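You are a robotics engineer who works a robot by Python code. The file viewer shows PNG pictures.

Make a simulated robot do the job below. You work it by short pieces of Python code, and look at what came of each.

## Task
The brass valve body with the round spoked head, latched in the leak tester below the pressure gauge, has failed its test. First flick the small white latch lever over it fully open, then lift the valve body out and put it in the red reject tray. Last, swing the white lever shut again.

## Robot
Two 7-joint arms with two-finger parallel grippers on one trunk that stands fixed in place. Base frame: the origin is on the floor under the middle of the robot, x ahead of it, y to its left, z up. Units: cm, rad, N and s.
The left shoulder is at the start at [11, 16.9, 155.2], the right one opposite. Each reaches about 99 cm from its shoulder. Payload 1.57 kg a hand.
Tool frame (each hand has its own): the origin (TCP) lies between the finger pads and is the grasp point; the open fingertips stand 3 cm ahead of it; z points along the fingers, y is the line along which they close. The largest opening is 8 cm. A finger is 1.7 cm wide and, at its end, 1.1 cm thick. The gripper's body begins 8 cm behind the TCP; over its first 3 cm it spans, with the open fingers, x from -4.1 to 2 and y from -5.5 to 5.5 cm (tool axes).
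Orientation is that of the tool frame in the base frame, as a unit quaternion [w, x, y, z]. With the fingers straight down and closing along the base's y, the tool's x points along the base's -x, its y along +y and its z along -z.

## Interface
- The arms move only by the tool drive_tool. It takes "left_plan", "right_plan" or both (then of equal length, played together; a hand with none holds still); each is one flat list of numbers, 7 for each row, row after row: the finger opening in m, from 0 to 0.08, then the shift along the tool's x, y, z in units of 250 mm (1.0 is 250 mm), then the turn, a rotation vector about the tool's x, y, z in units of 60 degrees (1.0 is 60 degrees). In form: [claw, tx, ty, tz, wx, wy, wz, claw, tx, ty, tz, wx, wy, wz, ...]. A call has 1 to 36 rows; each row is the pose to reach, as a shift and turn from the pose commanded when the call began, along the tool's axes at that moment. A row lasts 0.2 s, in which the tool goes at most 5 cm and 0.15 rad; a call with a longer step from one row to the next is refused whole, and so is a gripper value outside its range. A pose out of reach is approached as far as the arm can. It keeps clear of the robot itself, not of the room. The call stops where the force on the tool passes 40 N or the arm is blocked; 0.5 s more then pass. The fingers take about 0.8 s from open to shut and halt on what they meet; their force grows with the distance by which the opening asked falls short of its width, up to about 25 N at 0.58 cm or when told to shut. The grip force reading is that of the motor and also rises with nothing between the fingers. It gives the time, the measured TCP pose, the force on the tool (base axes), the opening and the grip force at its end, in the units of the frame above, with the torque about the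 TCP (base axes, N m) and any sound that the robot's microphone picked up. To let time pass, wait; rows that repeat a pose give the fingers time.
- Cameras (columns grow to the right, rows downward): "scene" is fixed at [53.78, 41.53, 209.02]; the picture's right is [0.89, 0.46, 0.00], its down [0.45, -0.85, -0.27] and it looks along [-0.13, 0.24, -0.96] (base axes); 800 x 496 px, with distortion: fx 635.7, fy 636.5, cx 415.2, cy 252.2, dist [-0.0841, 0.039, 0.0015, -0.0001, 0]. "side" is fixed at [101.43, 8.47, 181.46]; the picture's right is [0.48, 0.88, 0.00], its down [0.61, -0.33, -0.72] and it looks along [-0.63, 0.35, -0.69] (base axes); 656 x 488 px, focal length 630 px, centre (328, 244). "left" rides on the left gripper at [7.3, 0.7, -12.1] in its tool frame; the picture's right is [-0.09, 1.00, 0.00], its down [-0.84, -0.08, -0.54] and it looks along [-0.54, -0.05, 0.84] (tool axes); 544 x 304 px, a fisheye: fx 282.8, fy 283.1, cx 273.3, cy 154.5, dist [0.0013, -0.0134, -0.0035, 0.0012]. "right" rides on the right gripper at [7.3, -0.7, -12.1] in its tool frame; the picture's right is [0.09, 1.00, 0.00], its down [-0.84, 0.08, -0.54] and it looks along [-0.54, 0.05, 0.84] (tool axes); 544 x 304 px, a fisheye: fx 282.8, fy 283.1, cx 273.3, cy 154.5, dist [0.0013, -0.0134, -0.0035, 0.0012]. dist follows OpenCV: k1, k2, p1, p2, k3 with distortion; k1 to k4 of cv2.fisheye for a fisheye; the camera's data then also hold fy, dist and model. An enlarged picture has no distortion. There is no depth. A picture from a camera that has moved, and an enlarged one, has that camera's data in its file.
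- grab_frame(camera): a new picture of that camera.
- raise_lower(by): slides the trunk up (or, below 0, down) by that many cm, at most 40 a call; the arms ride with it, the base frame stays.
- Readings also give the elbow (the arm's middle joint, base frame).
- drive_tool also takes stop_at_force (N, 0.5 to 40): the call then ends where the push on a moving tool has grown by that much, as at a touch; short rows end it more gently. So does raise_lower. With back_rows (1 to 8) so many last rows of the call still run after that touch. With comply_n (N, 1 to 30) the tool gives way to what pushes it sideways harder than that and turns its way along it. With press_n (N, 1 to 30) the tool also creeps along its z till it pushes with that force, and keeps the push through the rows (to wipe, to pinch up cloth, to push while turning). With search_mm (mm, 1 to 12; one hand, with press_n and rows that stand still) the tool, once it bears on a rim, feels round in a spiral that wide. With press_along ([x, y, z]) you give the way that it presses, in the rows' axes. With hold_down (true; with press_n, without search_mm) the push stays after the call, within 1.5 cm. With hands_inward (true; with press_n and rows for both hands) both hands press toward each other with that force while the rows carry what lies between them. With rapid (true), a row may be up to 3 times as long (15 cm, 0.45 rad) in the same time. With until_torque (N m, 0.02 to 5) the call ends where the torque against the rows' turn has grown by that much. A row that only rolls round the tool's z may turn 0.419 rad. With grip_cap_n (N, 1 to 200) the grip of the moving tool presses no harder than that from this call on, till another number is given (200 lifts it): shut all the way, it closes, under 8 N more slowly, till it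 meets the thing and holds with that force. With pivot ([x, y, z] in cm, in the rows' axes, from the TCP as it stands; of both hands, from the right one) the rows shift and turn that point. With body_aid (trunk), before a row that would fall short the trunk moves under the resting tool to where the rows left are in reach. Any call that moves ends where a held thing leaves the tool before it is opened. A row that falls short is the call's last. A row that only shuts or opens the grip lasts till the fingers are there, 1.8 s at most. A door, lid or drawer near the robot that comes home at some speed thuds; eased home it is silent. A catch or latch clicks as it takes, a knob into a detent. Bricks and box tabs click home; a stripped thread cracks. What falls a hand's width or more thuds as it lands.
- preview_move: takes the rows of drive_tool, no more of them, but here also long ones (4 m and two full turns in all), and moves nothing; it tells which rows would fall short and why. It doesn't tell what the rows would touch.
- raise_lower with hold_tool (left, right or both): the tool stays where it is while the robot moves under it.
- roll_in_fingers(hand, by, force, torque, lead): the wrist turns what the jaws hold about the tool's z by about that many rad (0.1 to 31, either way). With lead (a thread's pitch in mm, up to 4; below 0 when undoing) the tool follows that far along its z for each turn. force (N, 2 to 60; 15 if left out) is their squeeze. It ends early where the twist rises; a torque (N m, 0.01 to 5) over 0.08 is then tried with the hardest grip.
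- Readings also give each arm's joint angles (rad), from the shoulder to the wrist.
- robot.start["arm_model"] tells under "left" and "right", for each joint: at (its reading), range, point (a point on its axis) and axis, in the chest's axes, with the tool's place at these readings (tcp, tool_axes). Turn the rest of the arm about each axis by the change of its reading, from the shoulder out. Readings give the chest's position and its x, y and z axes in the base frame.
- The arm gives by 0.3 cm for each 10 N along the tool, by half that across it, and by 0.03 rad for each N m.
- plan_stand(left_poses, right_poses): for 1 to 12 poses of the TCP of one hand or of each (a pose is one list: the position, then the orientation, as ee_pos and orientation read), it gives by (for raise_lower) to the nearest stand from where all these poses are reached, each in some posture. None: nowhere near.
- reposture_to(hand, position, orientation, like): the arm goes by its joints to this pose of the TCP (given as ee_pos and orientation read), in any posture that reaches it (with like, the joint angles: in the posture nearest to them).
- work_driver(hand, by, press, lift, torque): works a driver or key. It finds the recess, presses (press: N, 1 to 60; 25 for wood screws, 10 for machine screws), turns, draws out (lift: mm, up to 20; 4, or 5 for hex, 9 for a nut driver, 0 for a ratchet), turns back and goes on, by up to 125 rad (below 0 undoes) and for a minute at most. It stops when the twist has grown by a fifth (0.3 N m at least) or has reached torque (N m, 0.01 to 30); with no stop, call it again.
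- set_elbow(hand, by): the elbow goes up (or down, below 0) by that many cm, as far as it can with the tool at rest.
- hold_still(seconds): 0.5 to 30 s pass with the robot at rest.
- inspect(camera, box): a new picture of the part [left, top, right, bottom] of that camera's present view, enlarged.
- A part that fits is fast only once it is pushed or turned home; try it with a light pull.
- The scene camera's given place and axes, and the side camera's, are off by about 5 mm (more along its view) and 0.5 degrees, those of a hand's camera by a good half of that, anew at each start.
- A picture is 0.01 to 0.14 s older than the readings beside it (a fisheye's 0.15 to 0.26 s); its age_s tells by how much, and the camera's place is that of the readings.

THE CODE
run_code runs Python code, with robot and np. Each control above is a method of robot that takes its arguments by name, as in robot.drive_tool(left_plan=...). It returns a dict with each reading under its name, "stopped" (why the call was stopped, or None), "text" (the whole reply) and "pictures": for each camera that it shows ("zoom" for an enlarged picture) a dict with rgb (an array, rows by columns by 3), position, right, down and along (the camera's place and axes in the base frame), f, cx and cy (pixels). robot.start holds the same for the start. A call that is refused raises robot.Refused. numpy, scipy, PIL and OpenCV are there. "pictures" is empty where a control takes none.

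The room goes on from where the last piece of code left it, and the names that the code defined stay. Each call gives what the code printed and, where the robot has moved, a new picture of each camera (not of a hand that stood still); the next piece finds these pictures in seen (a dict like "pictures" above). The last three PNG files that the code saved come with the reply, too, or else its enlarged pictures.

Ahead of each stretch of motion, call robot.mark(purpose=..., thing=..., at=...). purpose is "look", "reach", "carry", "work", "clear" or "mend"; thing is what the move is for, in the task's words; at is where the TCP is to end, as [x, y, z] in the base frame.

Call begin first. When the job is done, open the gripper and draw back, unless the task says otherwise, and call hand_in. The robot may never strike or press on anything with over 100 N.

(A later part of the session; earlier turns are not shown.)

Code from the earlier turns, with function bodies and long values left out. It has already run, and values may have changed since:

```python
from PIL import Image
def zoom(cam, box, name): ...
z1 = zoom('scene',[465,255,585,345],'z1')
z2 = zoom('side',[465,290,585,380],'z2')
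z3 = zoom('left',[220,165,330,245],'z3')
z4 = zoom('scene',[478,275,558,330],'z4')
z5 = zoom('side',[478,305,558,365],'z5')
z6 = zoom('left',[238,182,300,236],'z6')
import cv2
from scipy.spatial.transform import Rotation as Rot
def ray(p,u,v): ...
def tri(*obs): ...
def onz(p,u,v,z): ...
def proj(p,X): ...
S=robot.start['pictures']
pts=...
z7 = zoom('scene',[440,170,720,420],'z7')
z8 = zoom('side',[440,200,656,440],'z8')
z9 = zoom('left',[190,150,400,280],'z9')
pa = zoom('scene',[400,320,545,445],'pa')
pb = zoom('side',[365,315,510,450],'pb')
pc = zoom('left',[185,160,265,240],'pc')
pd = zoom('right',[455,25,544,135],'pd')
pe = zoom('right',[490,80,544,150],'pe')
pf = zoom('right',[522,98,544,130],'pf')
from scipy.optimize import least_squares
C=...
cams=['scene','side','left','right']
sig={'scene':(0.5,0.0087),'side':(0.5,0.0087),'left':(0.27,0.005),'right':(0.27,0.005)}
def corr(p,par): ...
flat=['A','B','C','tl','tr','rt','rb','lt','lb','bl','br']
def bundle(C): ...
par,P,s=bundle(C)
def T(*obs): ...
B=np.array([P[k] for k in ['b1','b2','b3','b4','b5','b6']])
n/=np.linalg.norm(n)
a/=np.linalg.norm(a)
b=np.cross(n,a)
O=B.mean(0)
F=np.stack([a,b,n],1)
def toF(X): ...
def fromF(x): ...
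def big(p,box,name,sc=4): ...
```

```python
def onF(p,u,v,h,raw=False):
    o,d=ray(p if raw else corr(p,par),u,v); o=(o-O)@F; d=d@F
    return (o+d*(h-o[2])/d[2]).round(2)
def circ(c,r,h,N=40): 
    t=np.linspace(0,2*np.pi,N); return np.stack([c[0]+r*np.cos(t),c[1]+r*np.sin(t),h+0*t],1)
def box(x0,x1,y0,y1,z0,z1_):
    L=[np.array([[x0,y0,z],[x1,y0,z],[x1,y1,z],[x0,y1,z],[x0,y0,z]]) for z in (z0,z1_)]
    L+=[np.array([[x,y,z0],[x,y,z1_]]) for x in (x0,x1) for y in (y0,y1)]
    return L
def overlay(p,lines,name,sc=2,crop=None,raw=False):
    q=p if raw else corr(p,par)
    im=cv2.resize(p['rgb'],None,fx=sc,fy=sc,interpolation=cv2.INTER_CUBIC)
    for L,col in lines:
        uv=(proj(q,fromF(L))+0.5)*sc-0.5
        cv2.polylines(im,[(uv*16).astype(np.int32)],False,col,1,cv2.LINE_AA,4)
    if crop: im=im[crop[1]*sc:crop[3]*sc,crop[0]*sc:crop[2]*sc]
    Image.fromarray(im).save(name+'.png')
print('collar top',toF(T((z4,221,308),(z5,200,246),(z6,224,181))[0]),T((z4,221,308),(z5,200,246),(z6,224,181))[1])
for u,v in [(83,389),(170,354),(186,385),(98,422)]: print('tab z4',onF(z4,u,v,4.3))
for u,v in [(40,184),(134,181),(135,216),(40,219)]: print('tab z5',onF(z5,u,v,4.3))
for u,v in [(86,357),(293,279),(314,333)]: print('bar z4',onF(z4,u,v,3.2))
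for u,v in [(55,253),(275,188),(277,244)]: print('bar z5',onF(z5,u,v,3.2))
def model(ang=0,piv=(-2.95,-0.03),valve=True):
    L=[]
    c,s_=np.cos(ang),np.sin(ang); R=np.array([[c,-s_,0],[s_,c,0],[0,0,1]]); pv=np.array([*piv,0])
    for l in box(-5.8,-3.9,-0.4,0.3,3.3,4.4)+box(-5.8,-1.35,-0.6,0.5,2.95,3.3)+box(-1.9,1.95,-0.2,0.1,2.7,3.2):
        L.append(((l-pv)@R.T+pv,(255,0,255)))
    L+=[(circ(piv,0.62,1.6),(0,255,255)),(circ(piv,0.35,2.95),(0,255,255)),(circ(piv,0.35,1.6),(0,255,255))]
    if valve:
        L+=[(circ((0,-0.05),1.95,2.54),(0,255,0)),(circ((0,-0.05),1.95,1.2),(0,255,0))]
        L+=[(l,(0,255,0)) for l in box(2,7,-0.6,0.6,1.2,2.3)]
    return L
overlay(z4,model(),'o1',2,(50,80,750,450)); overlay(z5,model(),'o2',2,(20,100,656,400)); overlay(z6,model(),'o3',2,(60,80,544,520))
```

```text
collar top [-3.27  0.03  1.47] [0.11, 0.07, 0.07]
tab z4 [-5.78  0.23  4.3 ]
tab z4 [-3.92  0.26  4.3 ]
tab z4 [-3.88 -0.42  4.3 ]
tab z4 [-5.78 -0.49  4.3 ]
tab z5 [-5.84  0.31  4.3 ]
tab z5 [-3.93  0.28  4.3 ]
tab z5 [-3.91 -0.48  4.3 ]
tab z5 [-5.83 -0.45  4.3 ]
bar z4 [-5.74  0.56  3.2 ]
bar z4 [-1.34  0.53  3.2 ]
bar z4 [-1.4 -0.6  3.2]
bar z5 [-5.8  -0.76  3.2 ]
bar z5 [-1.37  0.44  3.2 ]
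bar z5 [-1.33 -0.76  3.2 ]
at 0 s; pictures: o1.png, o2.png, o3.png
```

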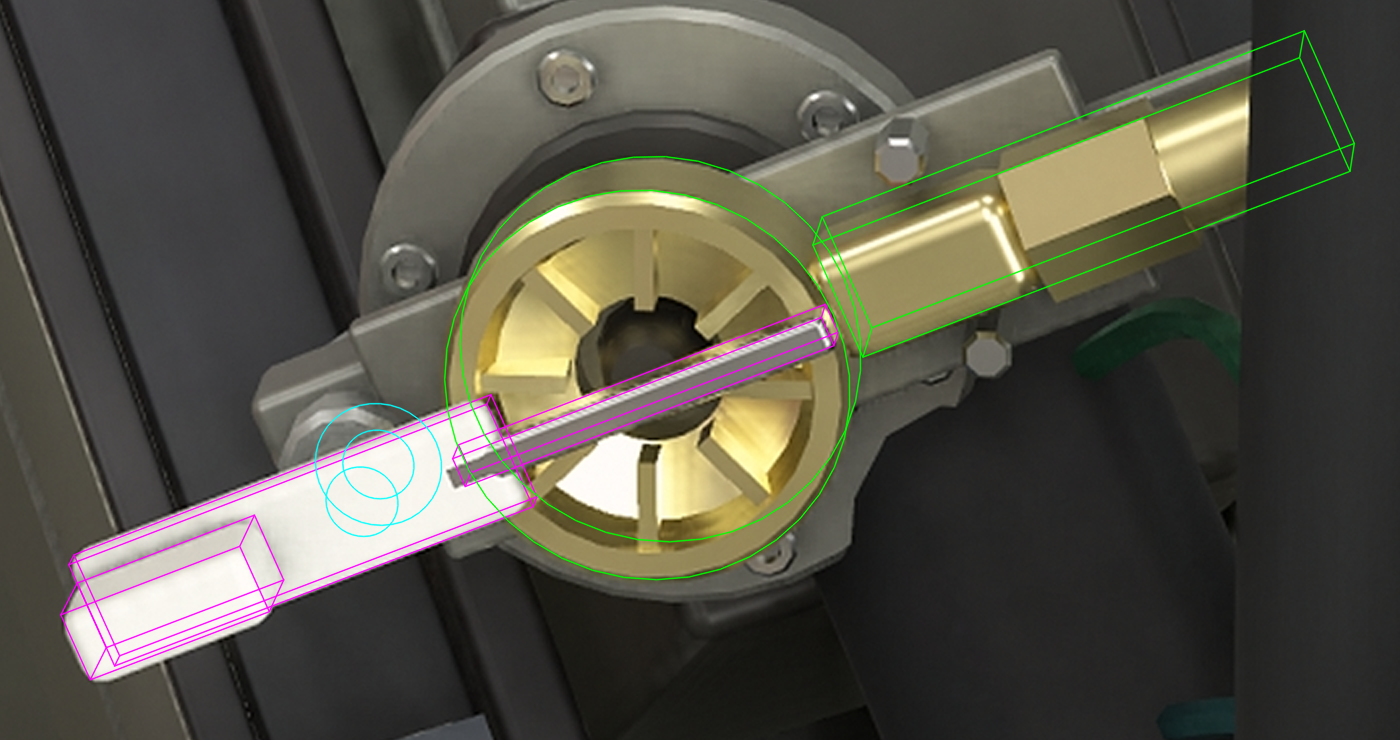

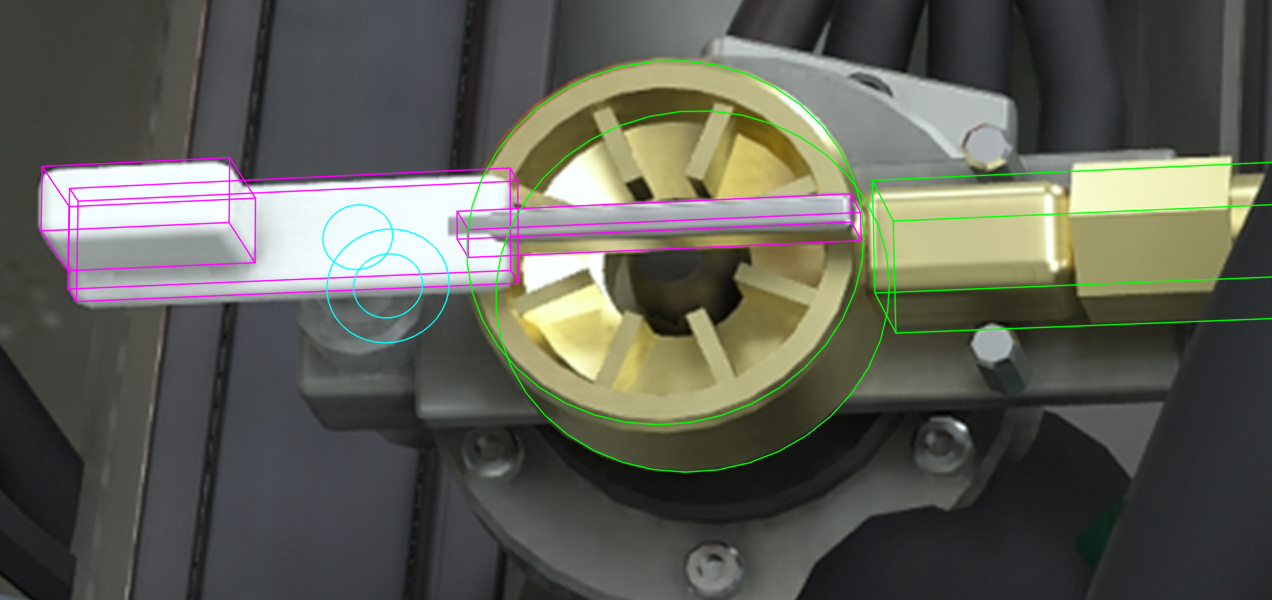

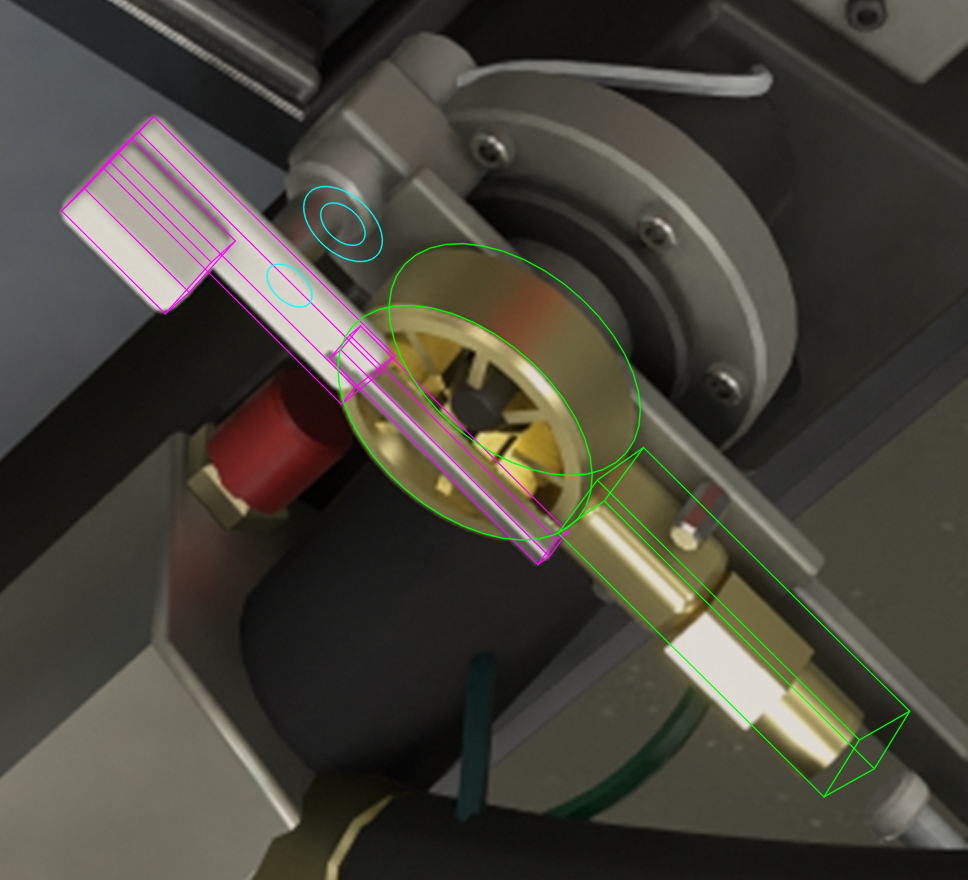

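```python
def curve_tri(p1,pts1,p2,pts2):
    # for each point on curve 1, best match along curve 2
    pts2=np.array(pts2,float); d=np.concatenate([np.linspace(pts2[i],pts2[i+1],40) for i in range(len(pts2)-1)])
    out=[]
    q1,q2=corr(p1,par),corr(p2,par)
    for u,v in pts1:
        best=min((tri((q1,u,v),(q2,*w)) for w in d),key=lambda r:r[1][0]); out.append(best)
    return out
H=curve_tri(z7,[(343,335),(345,290),(346,240),(345,180),(341,120),(343,70)],z8,[(432,365),(452,315),(475,258),(500,195),(528,125),(555,65),(570,50)])
for X,r in H: print('hose',X,toF(X),r)
H2=curve_tri(z7,[(343,335),(345,290),(346,240),(345,180),(341,120),(343,70)],z9,[(180,320),(230,323),(290,328),(350,325),(420,322),(480,335)])
for X,r in H2: print('hose2',X,toF(X),r)
for k,o in {'gauge':((z7,470,412),(z8,540,308)),'gface':((z7,448,418),(z8,512,305)),'coupler':((z7,415,145),(z8,590,110)),'red':((pa,622,78),(pc,500,348),(pe,262,297)),
 'boxcorner':((pa,630,113),(pb,617,226),(pe,291,330)),'cream':((pa,160,178),(pb,168,70),(pd,335,175)),
 'valve end':((z3,376,404),(pd,490,452)),'T':((z7,413,268),(z9,268,374))}.items():
    X,r=T(*o); print(k,X,toF(X),r)
ta=zoom('scene',[330,105,490,270],'ta'); tb=zoom('side',[400,170,535,300],'tb'); tc=zoom('left',[230,0,430,145],'tc')
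ta['cam']='scene'; tb['cam']='side'; tc['cam']='left'
```

```text
hose [68.72 65.85 99.26] [ 3.91 -7.98  3.19] [0.01, 0.01]
hose [ 66.89  68.87 102.22] [ 5.86 -3.96  4.3 ] [0.0, 0.0]
hose [ 64.88  72.2  104.84] [7.77 0.27 4.97] [0.0, 0.0]
hose [ 62.44  76.23 107.21] [9.76 5.15 5.08] [0.0, 0.0]
hose [ 59.89  80.52 108.37] [11.38  9.9   4.01] [0.0, 0.0]
hose [ 58.09  83.74 110.65] [13.22 13.8   4.44] [0.01, 0.01]
hose2 [ 68.59  65.62 100.26] [ 4.07 -7.71  4.18] [0.02, 0.02]
hose2 [ 66.91  68.93 102.09] [ 5.87 -3.98  4.16] [0.02, 0.02]
hose2 [ 64.94  72.36 104.28] [7.7  0.14 4.4 ] [0.02, 0.02]
hose2 [ 62.48  76.4  106.65] [9.68 5.05 4.51] [0.02, 0.02]
hose2 [ 59.86  80.36 108.79] [11.42  9.96  4.46] [0.0, 0.0]
hose2 [ 58.1   83.76 110.59] [13.22 13.79  4.37] [0.02, 0.02]
gauge [ 76.55  60.77 118.49] [ 13.15 -10.96  22.24] [0.02, 0.02]
gface [ 75.41  59.74 118.11] [ 11.59 -10.79  22.44] [0.04, 0.04]
coupler [ 65.28  77.84 117.39] [16.63  7.02 13.06] [0.03, 0.03]
red [65.34 64.72 94.49] [-0.88 -7.51 -0.31] [0.07, 0.05, 0.08]
boxcorner [65.91 62.88 97.77] [-0.43 -7.99  3.43] [0.12, 0.01, 0.12]
cream [48.87 50.78 97.76] [-19.38  -1.88   9.8 ] [0.07, 0.5, 0.49]
valve end [ 64.37  72.72 101.78] [6.59 0.02 2.07] [0.09, 0.09]
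T [ 70.98  72.61 104.53] [11.86 -4.24  4.37] [0.09, 0.09]
ta (499, 800, 3) {'position': array([ 53.78,  41.53, 209.02]), 'right': array([0.8867, 0.4624, 0.    ]), 'down': array([ 0.445 , -0.8533, -0.2716]), 'along': array([-0.1256,  0.2409, -0.9624]), 'f': 1913.9, 'cx': 415.6, 'cy': 445.6, 'age_s': 0.022}
tb (488, 656, 3) {'position': array([101.43,   8.47, 181.46]), 'right': array([0.4806, 0.877 , 0.    ]), 'down': array([ 0.6062, -0.3322, -0.7226]), 'along': array([-0.6337,  0.3472, -0.6913]), 'f': 2365.5, 'cx': -195.7, 'cy': 277.8, 'age_s': 0.049}
tc (544, 544, 3) {'position': array([ 21.93,  72.1 , 139.11]), 'right': array([ 0.0922,  0.9958, -0.0019]), 'down': array([ 0.8372, -0.0765,  0.5416]), 'along': array([ 0.5391, -0.0515, -0.8407]), 'f': 619.0, 'cx': 106.3, 'cy': 497.9, 'age_s': 0.161}
at 0 s; pictures: ta.png, tb.png, tc.png
```

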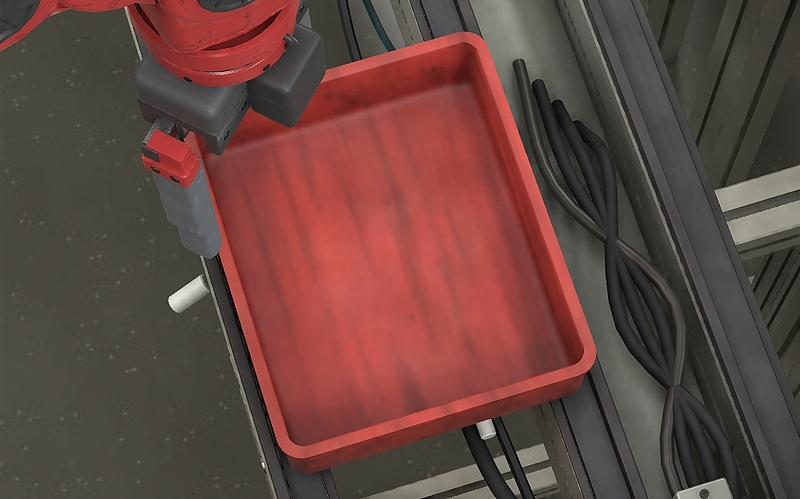

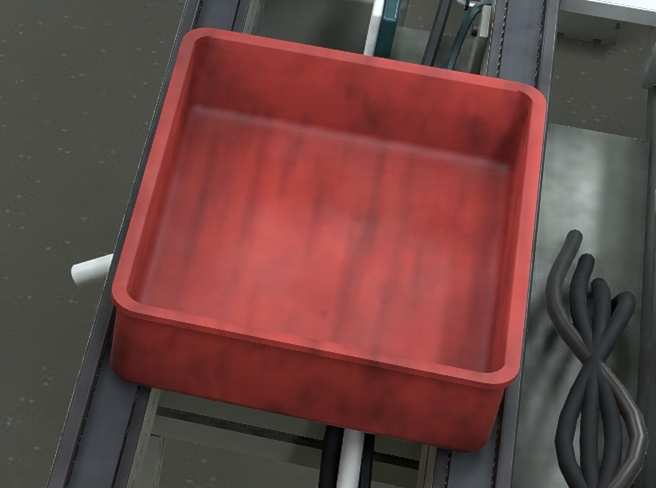

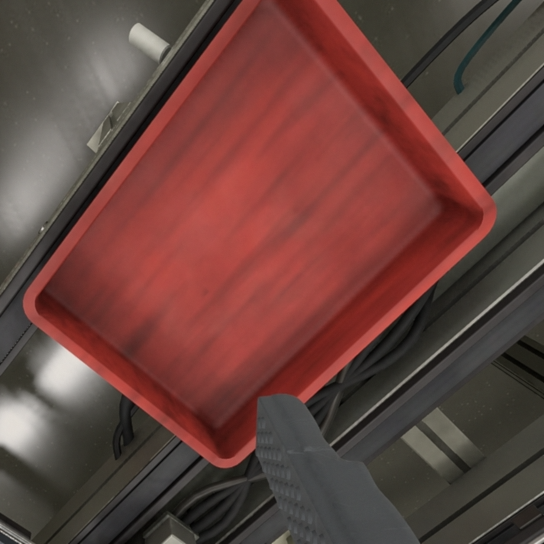

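```python
for k,o in {'c1':((ta,481,35),(tb,543,92),(tc,496,211)),'c2':((ta,594,367),(tb,514,381),(tc,224,467)),'c3':((ta,287,457),(tb,115,304),(tc,24,305)),
  'spot':((ta,411,317),(tb,324,313),(tc,206,292)),'floorc':((ta,474,85),(tb,510,167),(tc,443,205))}.items(): print(k,T(*o))
print('c4',onz(corr(tb,par),187,32,96))
def quat(R):
    x,y,z,w=Rot.from_matrix(R).as_quat(); return [w,x,y,z]
def Rq(q): return Rot.from_quat([q[1],q[2],q[3],q[0]]).as_matrix()
R0=np.stack([-a,b,-n],1)
piv=np.array([-3.27,-0.05])
def leverpose(ang,tiph=3.5,r=1.7):
    Rz=Rot.from_rotvec(n*ang).as_matrix()
    return fromF([*piv,tiph+3])+Rz@(-a*r), Rz@R0
def pl(pose): return list(map(float,pose[0]))+list(map(float,quat(pose[1])))
Rdown=lambda yaw: Rot.from_rotvec([0,0,yaw]).as_matrix()@np.diag([-1.,1,-1])
poses=[leverpose(0,12),leverpose(0),leverpose(1.7),leverpose(-1.7),(fromF([0,0,4.2]),R0),(fromF([0,2,13]),R0),(np.array([33,79,94.]),Rdown(0.8)),(np.array([33,79,106.]),Rdown(0.8))]
print(robot.plan_stand(left_poses=[pl(p) for p in poses]))
for p in poses: print(p[0].round(1),robot.plan_stand(left_poses=[pl(p)])['text'])
```

```text
c1 (array([30.29, 96.38, 95.82]), [0.31, 0.26, 0.31])
c2 (array([47.19, 79.16, 96.33]), [0.16, 0.3, 0.19])
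c3 (array([33.03, 65.25, 96.15]), [0.08, 0.04, 0.05])
spot (array([34.74, 78.43, 90.8 ]), [0.04, 0.04, 0.01])
floorc (array([30.48, 95.25, 90.82]), [0.36, 0.21, 0.28])
c4 [16.04 81.98 96.  ]
{'stopped': None, 'text': 'by: None', 'by': None, 'pictures': {}}
[ 56.7  58.7 108.5] by: 0.0
[ 56.9  62.9 101.1] by: -20.0
[ 59.4  63.2 101.3] by: -20.0
[ 56.8  65.1 102.4] by: -20.0
[ 60.1  67.3 101.1] by: -20.0
[ 58.4  64.1 109.3] by: -10.0
[33. 79. 94.] by: None
[ 33.  79. 106.] by: None
at 0 s; pictures: scene, side
```

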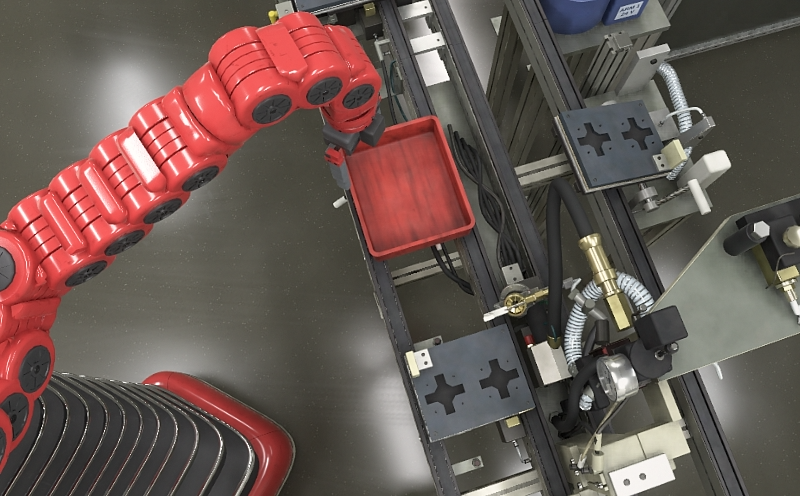

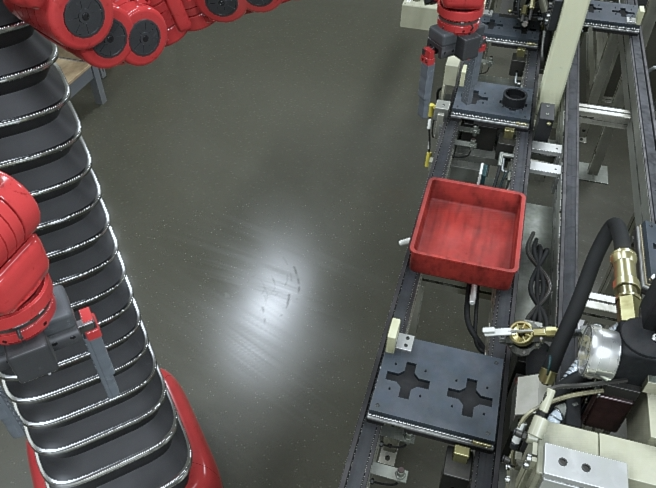

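```python
AM=robot.start['arm_model']
chest0=np.array(robot.start['chest position']); CA=np.array(robot.start['chest axes']).T
def fk(q,side='left',dz=0,allp=False):
    m=AM[side]; R=np.eye(3); t=np.zeros(3); ps=[]
    for i in range(7):
        p=np.array(m['point'][i]); ps.append(R@p+t)
        Ri=Rot.from_rotvec(np.array(m['axis'][i])*(q[i]-m['at'][i])).as_matrix()
        t=R@(p-Ri@p)+t; R=R@Ri
    c=chest0+[0,0,dz]
    X=c+CA@(R@np.array(m['tcp'])+t); Rt=CA@R@np.array(m['tool_axes']).T
    if allp: return X,Rt,c+np.array(ps)@CA.T
    return X,Rt
rng=np.array(AM['left']['range'])
def ik(pose,dz,q0=None,side='left',w=0.05):
    q0=np.array(AM[side]['at'] if q0 is None else q0); q0=np.clip(q0,rng[:,0]+1e-3,rng[:,1]-1e-3)
    def r(q):
        X,R=fk(q,side,dz)
        return np.r_[X-pose[0],30*Rot.from_matrix(R@pose[1].T).as_rotvec(),w*(q-q0)*[1,3,2,4,1,3,1]]
    s=least_squares(r,q0,bounds=(rng[:,0],rng[:,1]))
    return s.x,np.linalg.norm(s.fun[:6])
print(fk(AM['left']['at']))
for dz in [0,-10,-15,-20,-25,-30,-35,-40]:
    print(dz,[round(ik(p,dz)[1],1) for p in poses])
for p in poses: print(ik(p,-25)[0].round(2))
pr=zoom('right',[190,0,400,180],'pr'); pr['cam']='right'
pl_=zoom('left',[40,130,140,265],'pl'); pl_['cam']='left'
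print('green',T((S['right'],309,30),(S['left'],67,182)),'knob',T((S['right'],259,104),(S['left'],74,222)))
```

```text
(array([ 28.836872,  71.270344, 127.06051 ]), array([[-1.00000792e+00, -1.29540000e-03,  1.29920000e-03],
       [-1.30576000e-03,  1.00000284e+00,  4.01440000e-04],
       [-1.29856000e-03,  4.02070000e-04, -1.00001148e+00]]))
0 [np.float64(0.0), np.float64(0.0), np.float64(1.4), np.float64(0.3), np.float64(4.0), np.float64(0.0), np.float64(7.3), np.float64(4.1)]
-10 [np.float64(0.0), np.float64(0.0), np.float64(0.0), np.float64(0.0), np.float64(1.5), np.float64(0.0), np.float64(4.5), np.float64(2.9)]
-15 [np.float64(0.0), np.float64(0.0), np.float64(0.0), np.float64(0.0), np.float64(0.8), np.float64(0.0), np.float64(3.6), np.float64(2.9)]
-20 [np.float64(0.0), np.float64(0.0), np.float64(0.0), np.float64(0.0), np.float64(0.6), np.float64(0.0), np.float64(3.1), np.float64(3.4)]
-25 [np.float64(0.0), np.float64(0.0), np.float64(0.0), np.float64(0.0), np.float64(0.7), np.float64(0.0), np.float64(2.9), np.float64(4.3)]
-30 [np.float64(1.7), np.float64(0.0), np.float64(0.0), np.float64(0.0), np.float64(1.3), np.float64(0.3), np.float64(3.1), np.float64(5.6)]
-35 [np.float64(0.2), np.float64(0.0), np.float64(0.0), np.float64(0.0), np.float64(2.1), np.float64(1.8), np.float64(3.9), np.float64(7.8)]
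-40 [np.float64(3.7), np.float64(0.3), np.float64(1.1), np.float64(0.8), np.float64(3.3), np.float64(4.6), np.float64(5.0), np.float64(11.2)]
[ 1.38  0.65 -0.54  0.1  -0.18 -0.65  0.47]
[ 1.33  0.56 -0.5   0.09 -0.4  -0.6   0.41]
[ 0.98  0.48 -0.3   0.23 -0.62 -0.68  1.79]
[ 1.23  0.58 -0.4   0.07 -0.34 -0.57 -1.35]
[ 0.8   0.53 -0.1   0.13 -0.41 -0.58  0.11]
[ 1.06  0.6  -0.29  0.12 -0.35 -0.65  0.22]
[ 1.34  0.5  -0.06  0.14 -0.01 -0.67 -0.43]
[ 1.35  0.6  -0.05  0.08  0.03 -0.68 -0.43]
pr (544, 544, 3) {'position': array([ 52.09,   1.96, 141.04]), 'right': array([-0.0919,  0.9958, -0.0012]), 'down': array([0.8379, 0.0779, 0.5402]), 'along': array([ 0.5379,  0.0486, -0.8415]), 'f': 615.8, 'cx': 209.1, 'cy': 445.8, 'age_s': 0.208}
pl (544, 544, 3) {'position': array([ 21.93,  72.1 , 139.11]), 'right': array([ 0.0922,  0.9958, -0.0019]), 'down': array([ 0.8372, -0.0765,  0.5416]), 'along': array([ 0.5391, -0.0515, -0.8407]), 'f': 799.3, 'cx': 952.6, 'cy': 92.4, 'age_s': 0.161}
green (array([58.33,  9.18, 88.01]), [0.03, 0.03]) knob (array([74.51,  1.15, 87.89]), [0.2, 0.2])
at 0 s; pictures: pr.png, pl.png
```

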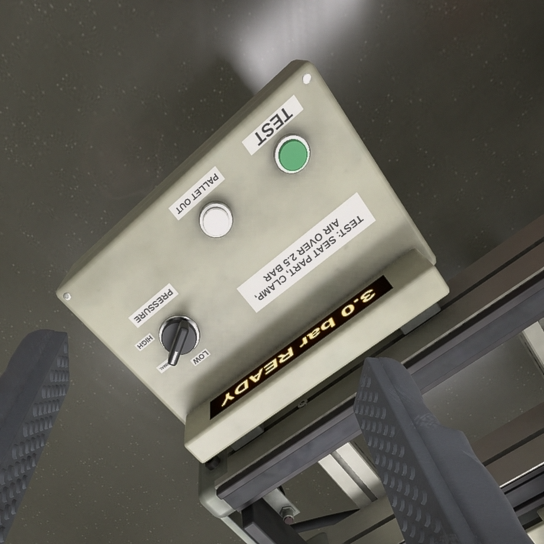

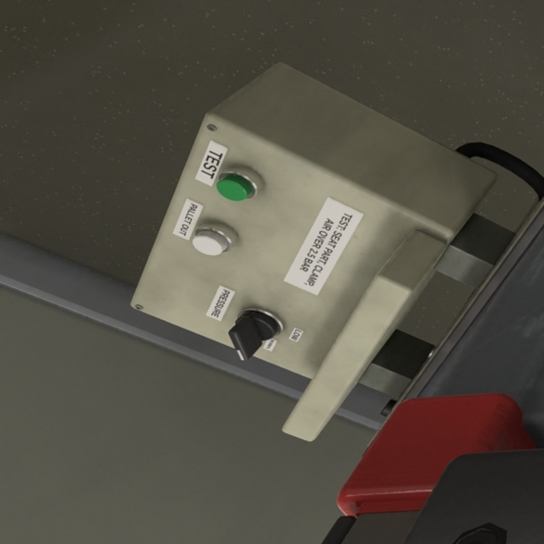

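```python
def valvepose(lean,tiph=1.2,c=(0,-0.05)):
    R=Rot.from_rotvec(-b*lean).as_matrix()@R0
    return fromF([*c,tiph])-3*R[:,2],R
def traypose(lean,xy=(31.5,77.5),z=90.8,yaw=1.2):
    R=Rot.from_rotvec([0,0,yaw]).as_matrix()@Rot.from_rotvec([0,-lean,0]).as_matrix()@np.diag([-1.,1,-1])
    return np.array([*xy,z])-3*R[:,2],R
print(valvepose(.26)[1][:,2]@F, traypose(.26)[1][:,2])
for lean in [0.2,0.26,0.35]:
  for dz in [-16,-20,-23]:
    ps=[valvepose(lean),valvepose(lean,8,(-1,3)),traypose(lean),traypose(lean,z=100)]
    print(lean,dz,[(round(float(ik(p,dz)[1]),1),ik(p,dz)[0][[1,2,3,5]].round(2).tolist()) for p in ps])
for dz in [-16,-20,-23]:
    print(dz,[(round(float(ik(p,dz)[1]),1),ik(p,dz)[0][[1,2,3,5,6]].round(2).tolist()) for p in [leverpose(0,9),leverpose(0),leverpose(1.7),leverpose(-1.7)]])
ps=[leverpose(0,9),leverpose(0),leverpose(1.7),leverpose(-1.7),valvepose(.26),valvepose(.26,8,(-1,3)),traypose(.26),traypose(.26,z=100)]
print(robot.plan_stand(left_poses=[pl(p) for p in ps]))
```

```text
[ 2.57080552e-01  6.78731979e-17 -9.66389978e-01] [ 0.09315513  0.23960912 -0.96638998]
0.2 -16 [(0.0, [0.41, -0.44, 0.17, -0.51]), (0.0, [0.54, -0.63, 0.06, -0.49]), (0.0, [0.46, -0.34, 0.08, -0.51]), (0.0, [0.54, -0.37, 0.06, -0.55])]
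0.2 -20 [(0.0, [0.46, -0.47, 0.14, -0.52]), (0.0, [0.56, -0.63, 0.09, -0.53]), (0.0, [0.5, -0.37, 0.07, -0.53]), (0.0, [0.58, -0.35, 0.06, -0.58])]
0.2 -23 [(0.0, [0.49, -0.48, 0.13, -0.53]), (0.0, [0.59, -0.61, 0.1, -0.56]), (0.0, [0.52, -0.37, 0.06, -0.54]), (0.0, [0.6, -0.33, 0.06, -0.6])]
0.26 -16 [(0.0, [0.37, -0.46, 0.21, -0.5]), (0.0, [0.59, -0.63, -0.01, -0.42]), (0.0, [0.46, -0.42, 0.07, -0.48]), (0.0, [0.55, -0.44, 0.05, -0.52])]
0.26 -20 [(0.0, [0.43, -0.53, 0.15, -0.5]), (0.0, [0.63, -0.63, 0.01, -0.45]), (0.0, [0.5, -0.44, 0.06, -0.5]), (0.0, [0.58, -0.42, 0.05, -0.54])]
0.26 -23 [(0.0, [0.47, -0.54, 0.13, -0.51]), (0.0, [0.64, -0.63, 0.04, -0.49]), (0.0, [0.53, -0.44, 0.05, -0.51]), (0.0, [0.61, -0.4, 0.05, -0.56])]
0.35 -16 [(0.0, [0.33, -0.44, 0.28, -0.49]), (0.0, [0.62, -0.63, -0.08, -0.33]), (0.0, [0.45, -0.51, 0.05, -0.44]), (0.0, [0.55, -0.53, 0.05, -0.48])]
0.35 -20 [(0.0, [0.36, -0.52, 0.25, -0.5]), (0.8, [0.65, -0.63, -0.04, -0.38]), (0.0, [0.5, -0.53, 0.05, -0.46]), (0.0, [0.59, -0.52, 0.04, -0.51])]
0.35 -23 [(0.0, [0.44, -0.62, 0.13, -0.48]), (1.4, [0.65, -0.63, 0.02, -0.44]), (0.0, [0.53, -0.54, 0.05, -0.47]), (0.0, [0.62, -0.49, 0.04, -0.52])]
-16 [(0.0, [0.54, -0.58, 0.07, -0.57, 0.53]), (0.0, [0.47, -0.51, 0.09, -0.55, 0.44]), (0.0, [0.41, -0.28, 0.23, -0.63, 1.81]), (0.0, [0.51, -0.42, 0.06, -0.51, -1.27])]
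-20 [(0.0, [0.58, -0.57, 0.08, -0.6, 0.5]), (0.0, [0.51, -0.52, 0.09, -0.57, 0.44]), (0.0, [0.44, -0.3, 0.24, -0.65, 1.79]), (0.0, [0.55, -0.42, 0.06, -0.54, -1.3])]
-23 [(0.0, [0.6, -0.55, 0.09, -0.61, 0.48]), (0.0, [0.54, -0.51, 0.09, -0.59, 0.42]), (0.0, [0.46, -0.3, 0.23, -0.67, 1.79]), (0.0, [0.57, -0.42, 0.07, -0.56, -1.33])]
{'stopped': None, 'text': 'by: -20.0', 'by': -20.0, 'pictures': {}}
at 0 s; pictures: scene, side
```

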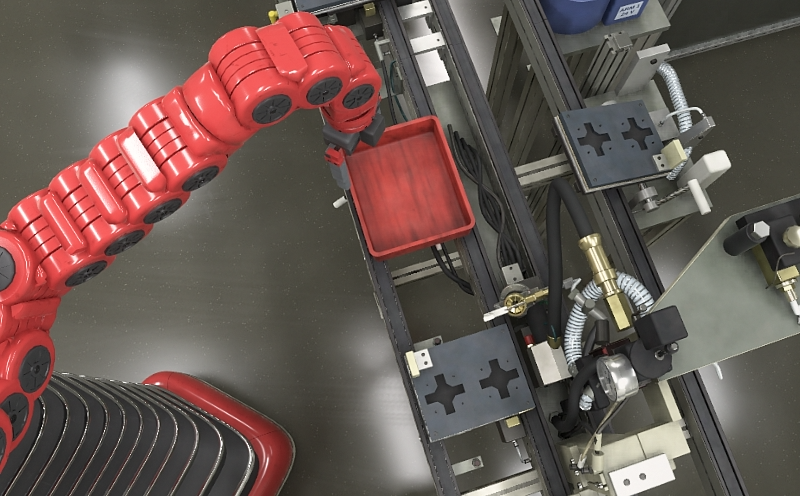

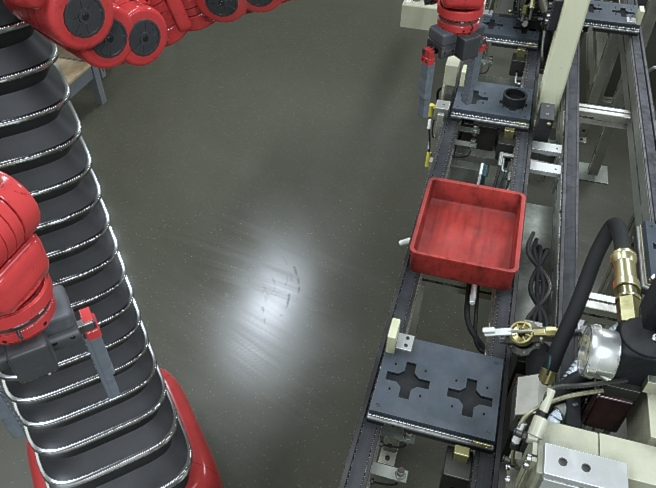

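```python
from scipy.spatial.transform import Slerp
from scipy.interpolate import PchipInterpolator
state={'r':robot.start}
def cur():
    r=state['r']; return np.array(r['left_ee_pos'],float),Rq(r['left_orientation'])
def rows(path,ws,base=None):
    p0,Rr=base or cur(); out=[]
    ws=np.broadcast_to(ws,len(path))
    for (p,R),w in zip(path,ws):
        out+=[w/100,*(Rr.T@(p-p0)/25),*(Rot.from_matrix(Rr.T@R).as_rotvec()/(np.pi/3))]
    return [float(x) for x in out]
def smooth(wps,v=3.5,om=0.12,nmin=3,start=None):
    W=[start or cur()]+list(wps)
    Ps=np.array([w[0] for w in W]); Rs=Rot.from_matrix([w[1] for w in W])
    d=[max(np.linalg.norm(Ps[i+1]-Ps[i])/v,(Rs[i].inv()*Rs[i+1]).magnitude()/om,1e-3) for i in range(len(W)-1)]
    s=np.r_[0,np.cumsum(d)]; N=max(nmin,int(np.ceil(s[-1]*1.35)))
    vel=np.minimum(1,np.minimum((np.arange(N)+.5),(N-np.arange(N)-.5))/(0.25*N)); u=np.clip(np.cumsum(vel)/vel.sum(),0,1)*s[-1]
    Pi=PchipInterpolator(s,Ps)(u); Ri=Slerp(s,Rs)(np.clip(u,0,s[-1])).as_matrix()
    return list(zip(Pi,Ri))
def show(r):
    state['r']=r; p,R=cur()
    print('stopped:',r['stopped'],'| t',r['time'],'| tcp',p,'tipF',toF(p+3*R[:,2]),'rotF',(Rot.from_matrix(R@R0.T).as_rotvec()@F).round(3))
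    print(' forceF',(np.array(r['left_ft_force'])@F).round(1),'force',r['left_ft_force'],'momF',(np.array(r['left_moment'])@F).round(2),'w',r['left_width'],'grip',r['left_grip_force'],'q',r['left_joint angles'],'chest',r['chest position'])
    print(' ',[l for l in r['text'].split('\n') if not l.startswith(('left_','right_','chest','trunk','time'))])
def drive(path,ws,**k):
    r=robot.drive_tool(left_plan=rows(path,ws),**k); show(r); return r
robot.mark(purpose='reach',thing='white latch lever',at=leverpose(0)[0].round(1).tolist())
show(robot.raise_lower(by=-16))
path=smooth([leverpose(0,7.5)])
print(len(path),[(p+3*R[:,2]).round(1).tolist() for p,R in path])
print(robot.preview_move(left_plan=rows(path,2.6))['text'])
```

```text
stopped: None | t 2.6 | tcp [ 29.02  71.47 110.85] tipF [-14.7   28.13   8.72] rotF [-0.478  0.246 -0.84 ]
 forceF [ 0.4 -0.7 -0.4] force [0.8, 0.1, -0.4] momF [-0.01  0.03  0.  ] w 8.01 grip 0.0 q [1.888, 0.62, -0.407, 0.059, 0.23, -0.667, -0.997] chest [0.22, 0.25, 130.64]
  []
12 [[29.5, 71.3, 107.7], [31.1, 70.8, 107.4], [33.8, 70.0, 106.8], [36.9, 69.0, 106.1], [40.0, 68.0, 105.5], [43.1, 67.0, 104.8], [46.2, 66.0, 104.2], [49.2, 64.9, 103.5], [52.3, 63.9, 102.9], [54.8, 63.1, 102.4], [56.3, 62.6, 102.1], [56.8, 62.4, 102.0]]
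every row is in reach
at 3 s; pictures: scene, right, left, side
```

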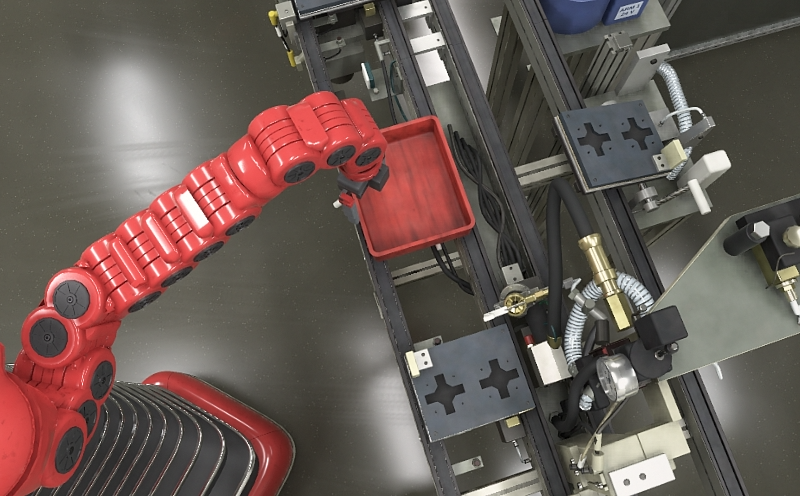

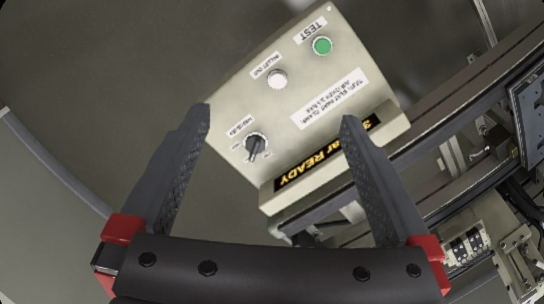

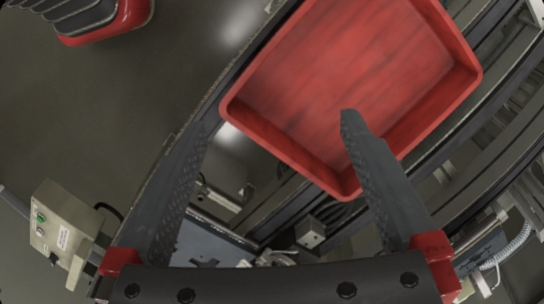

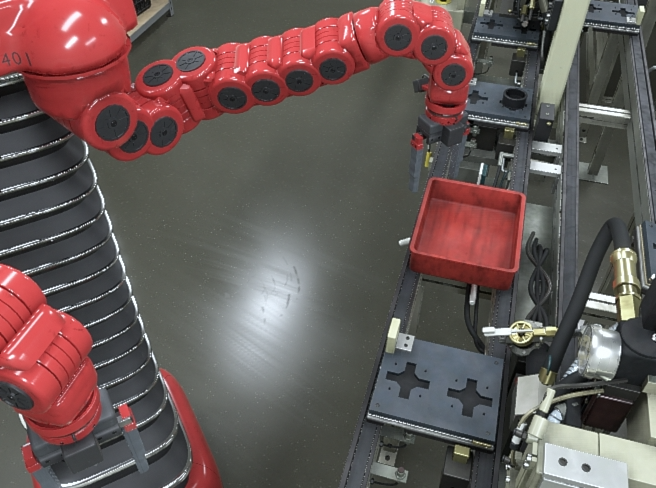

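```python
r=drive(path,np.linspace(7.5,2.4,len(path)))
h1=zoom('left',[200,50,350,200],'h1'); h1['cam']='left'
s1=zoom('side',[440,270,580,375],'s1'); s1['cam']='side'
overlay(h1,model(0,piv),'o1',2)
```

```text
stopped: None | t 5.8 | tcp [ 56.91  60.84 104.52] tipF [-4.94 -0.21  7.5 ] rotF [ 0.003 -0.002  0.001]
 forceF [ 0.2 -0.6 -0.1] force [0.6, -0.1, -0.2] momF [-0.02  0.03 -0.01] w 2.38 grip 0.2 q [1.194, 0.401, -0.482, 0.213, -0.833, -0.621, 0.178] chest [0.37, 0.14, 130.68]
  ["left joints allow a turn about the tool's z of: [3.491, -2.967]"]
h1 (544, 544, 3) {'position': array([ 51.35,  50.32, 112.51]), 'right': array([-0.6994,  0.6281,  0.3411]), 'down': array([0.5878, 0.2342, 0.7744]), 'along': array([ 0.4065,  0.7421, -0.533 ]), 'f': 954.1, 'cx': 265.4, 'cy': 382.1, 'age_s': 0.176}
s1 (488, 656, 3) {'position': array([101.43,   8.47, 181.46]), 'right': array([0.4806, 0.877 , 0.    ]), 'down': array([ 0.6062, -0.3322, -0.7226]), 'along': array([-0.6337,  0.3472, -0.6913]), 'f': 2928.7, 'cx': -517.9, 'cy': -120.8, 'age_s': 0.03}
at 6 s; pictures: scene, left, side, h1.png, s1.png, o1.png
```

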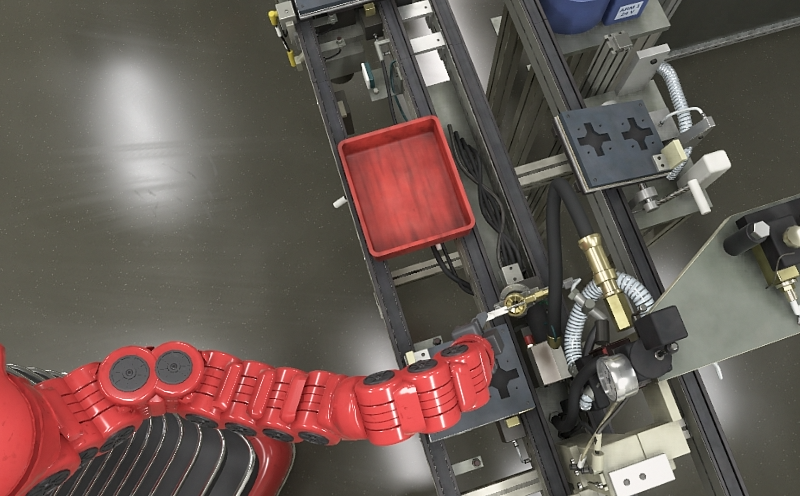

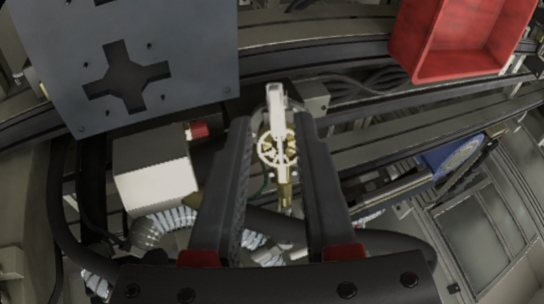

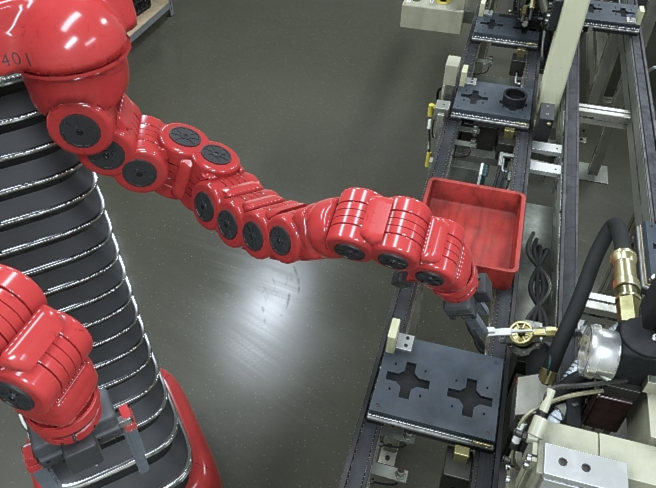

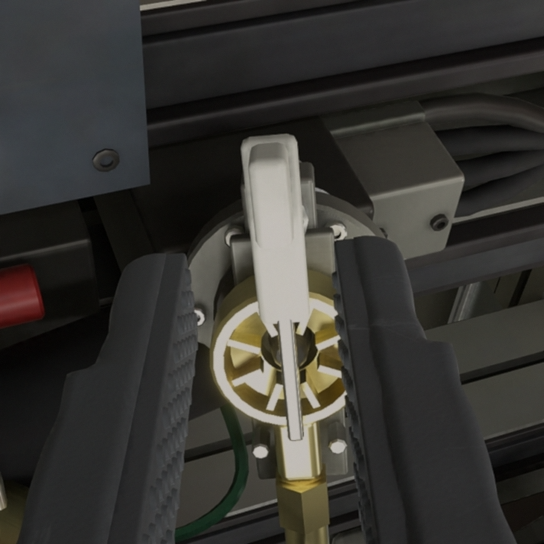

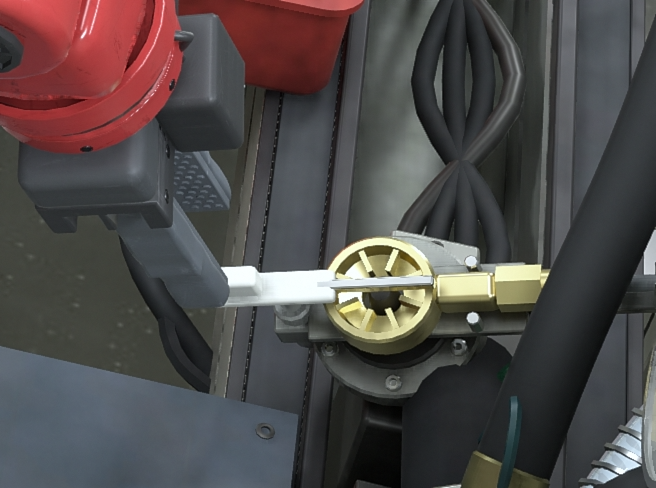

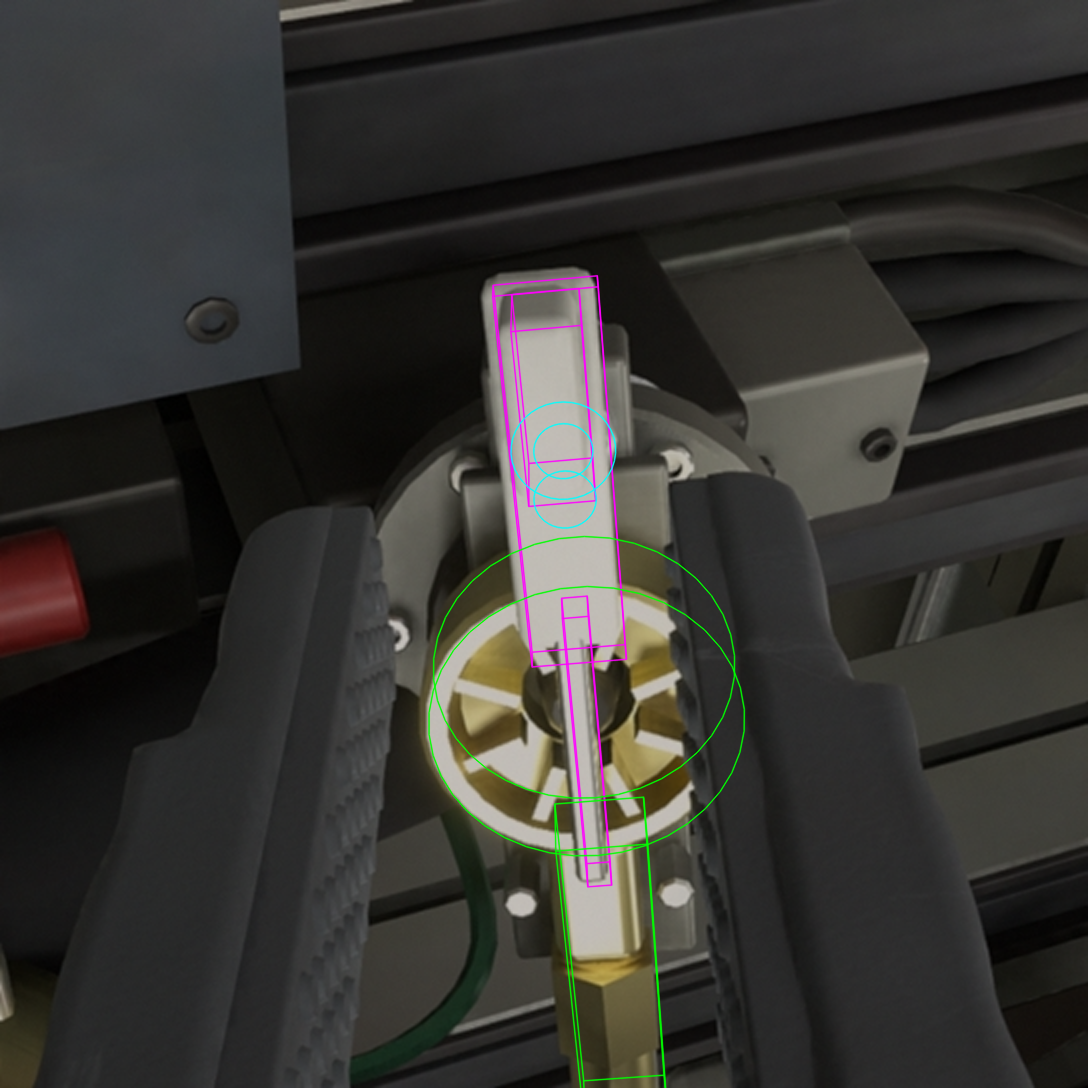

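```python
hl=robot.grab_frame(camera='left')['pictures']['left']; hl['cam']='left'
h2=zoom('left',[60,30,245,145],'h2'); h2['cam']='left'
def fingers(w,pose=None):
    p,R=pose or cur(); L=[]
    for sgn in (1,-1):
        for l in box(-.85,.85,sgn*w/2,sgn*(w/2+1.1),-3,3): L.append((((p+l@R.T)-O)@F,(255,255,0)))
    L.append(((p+np.array([[0.85,0,-3],[0.85,0,3],[-.85,0,3]])@R.T-O)@F,(255,0,0)))
    return L
pose_h1=cur()
overlay(h1,fingers(2.4),'o1',2); overlay(s1,fingers(2.4)+model(0,piv),'o2',3,(80,120,450,400))
```

```text
h2 (544, 544, 3) {'position': array([ 51.35,  50.32, 112.51]), 'right': array([-0.6994,  0.6281,  0.3411]), 'down': array([0.5878, 0.2342, 0.7744]), 'along': array([ 0.4065,  0.7421, -0.533 ]), 'f': 575.4, 'cx': 601.4, 'cy': 456.9, 'age_s': 0.176}
at 6 s; pictures: h2.png, o1.png, o2.png
```

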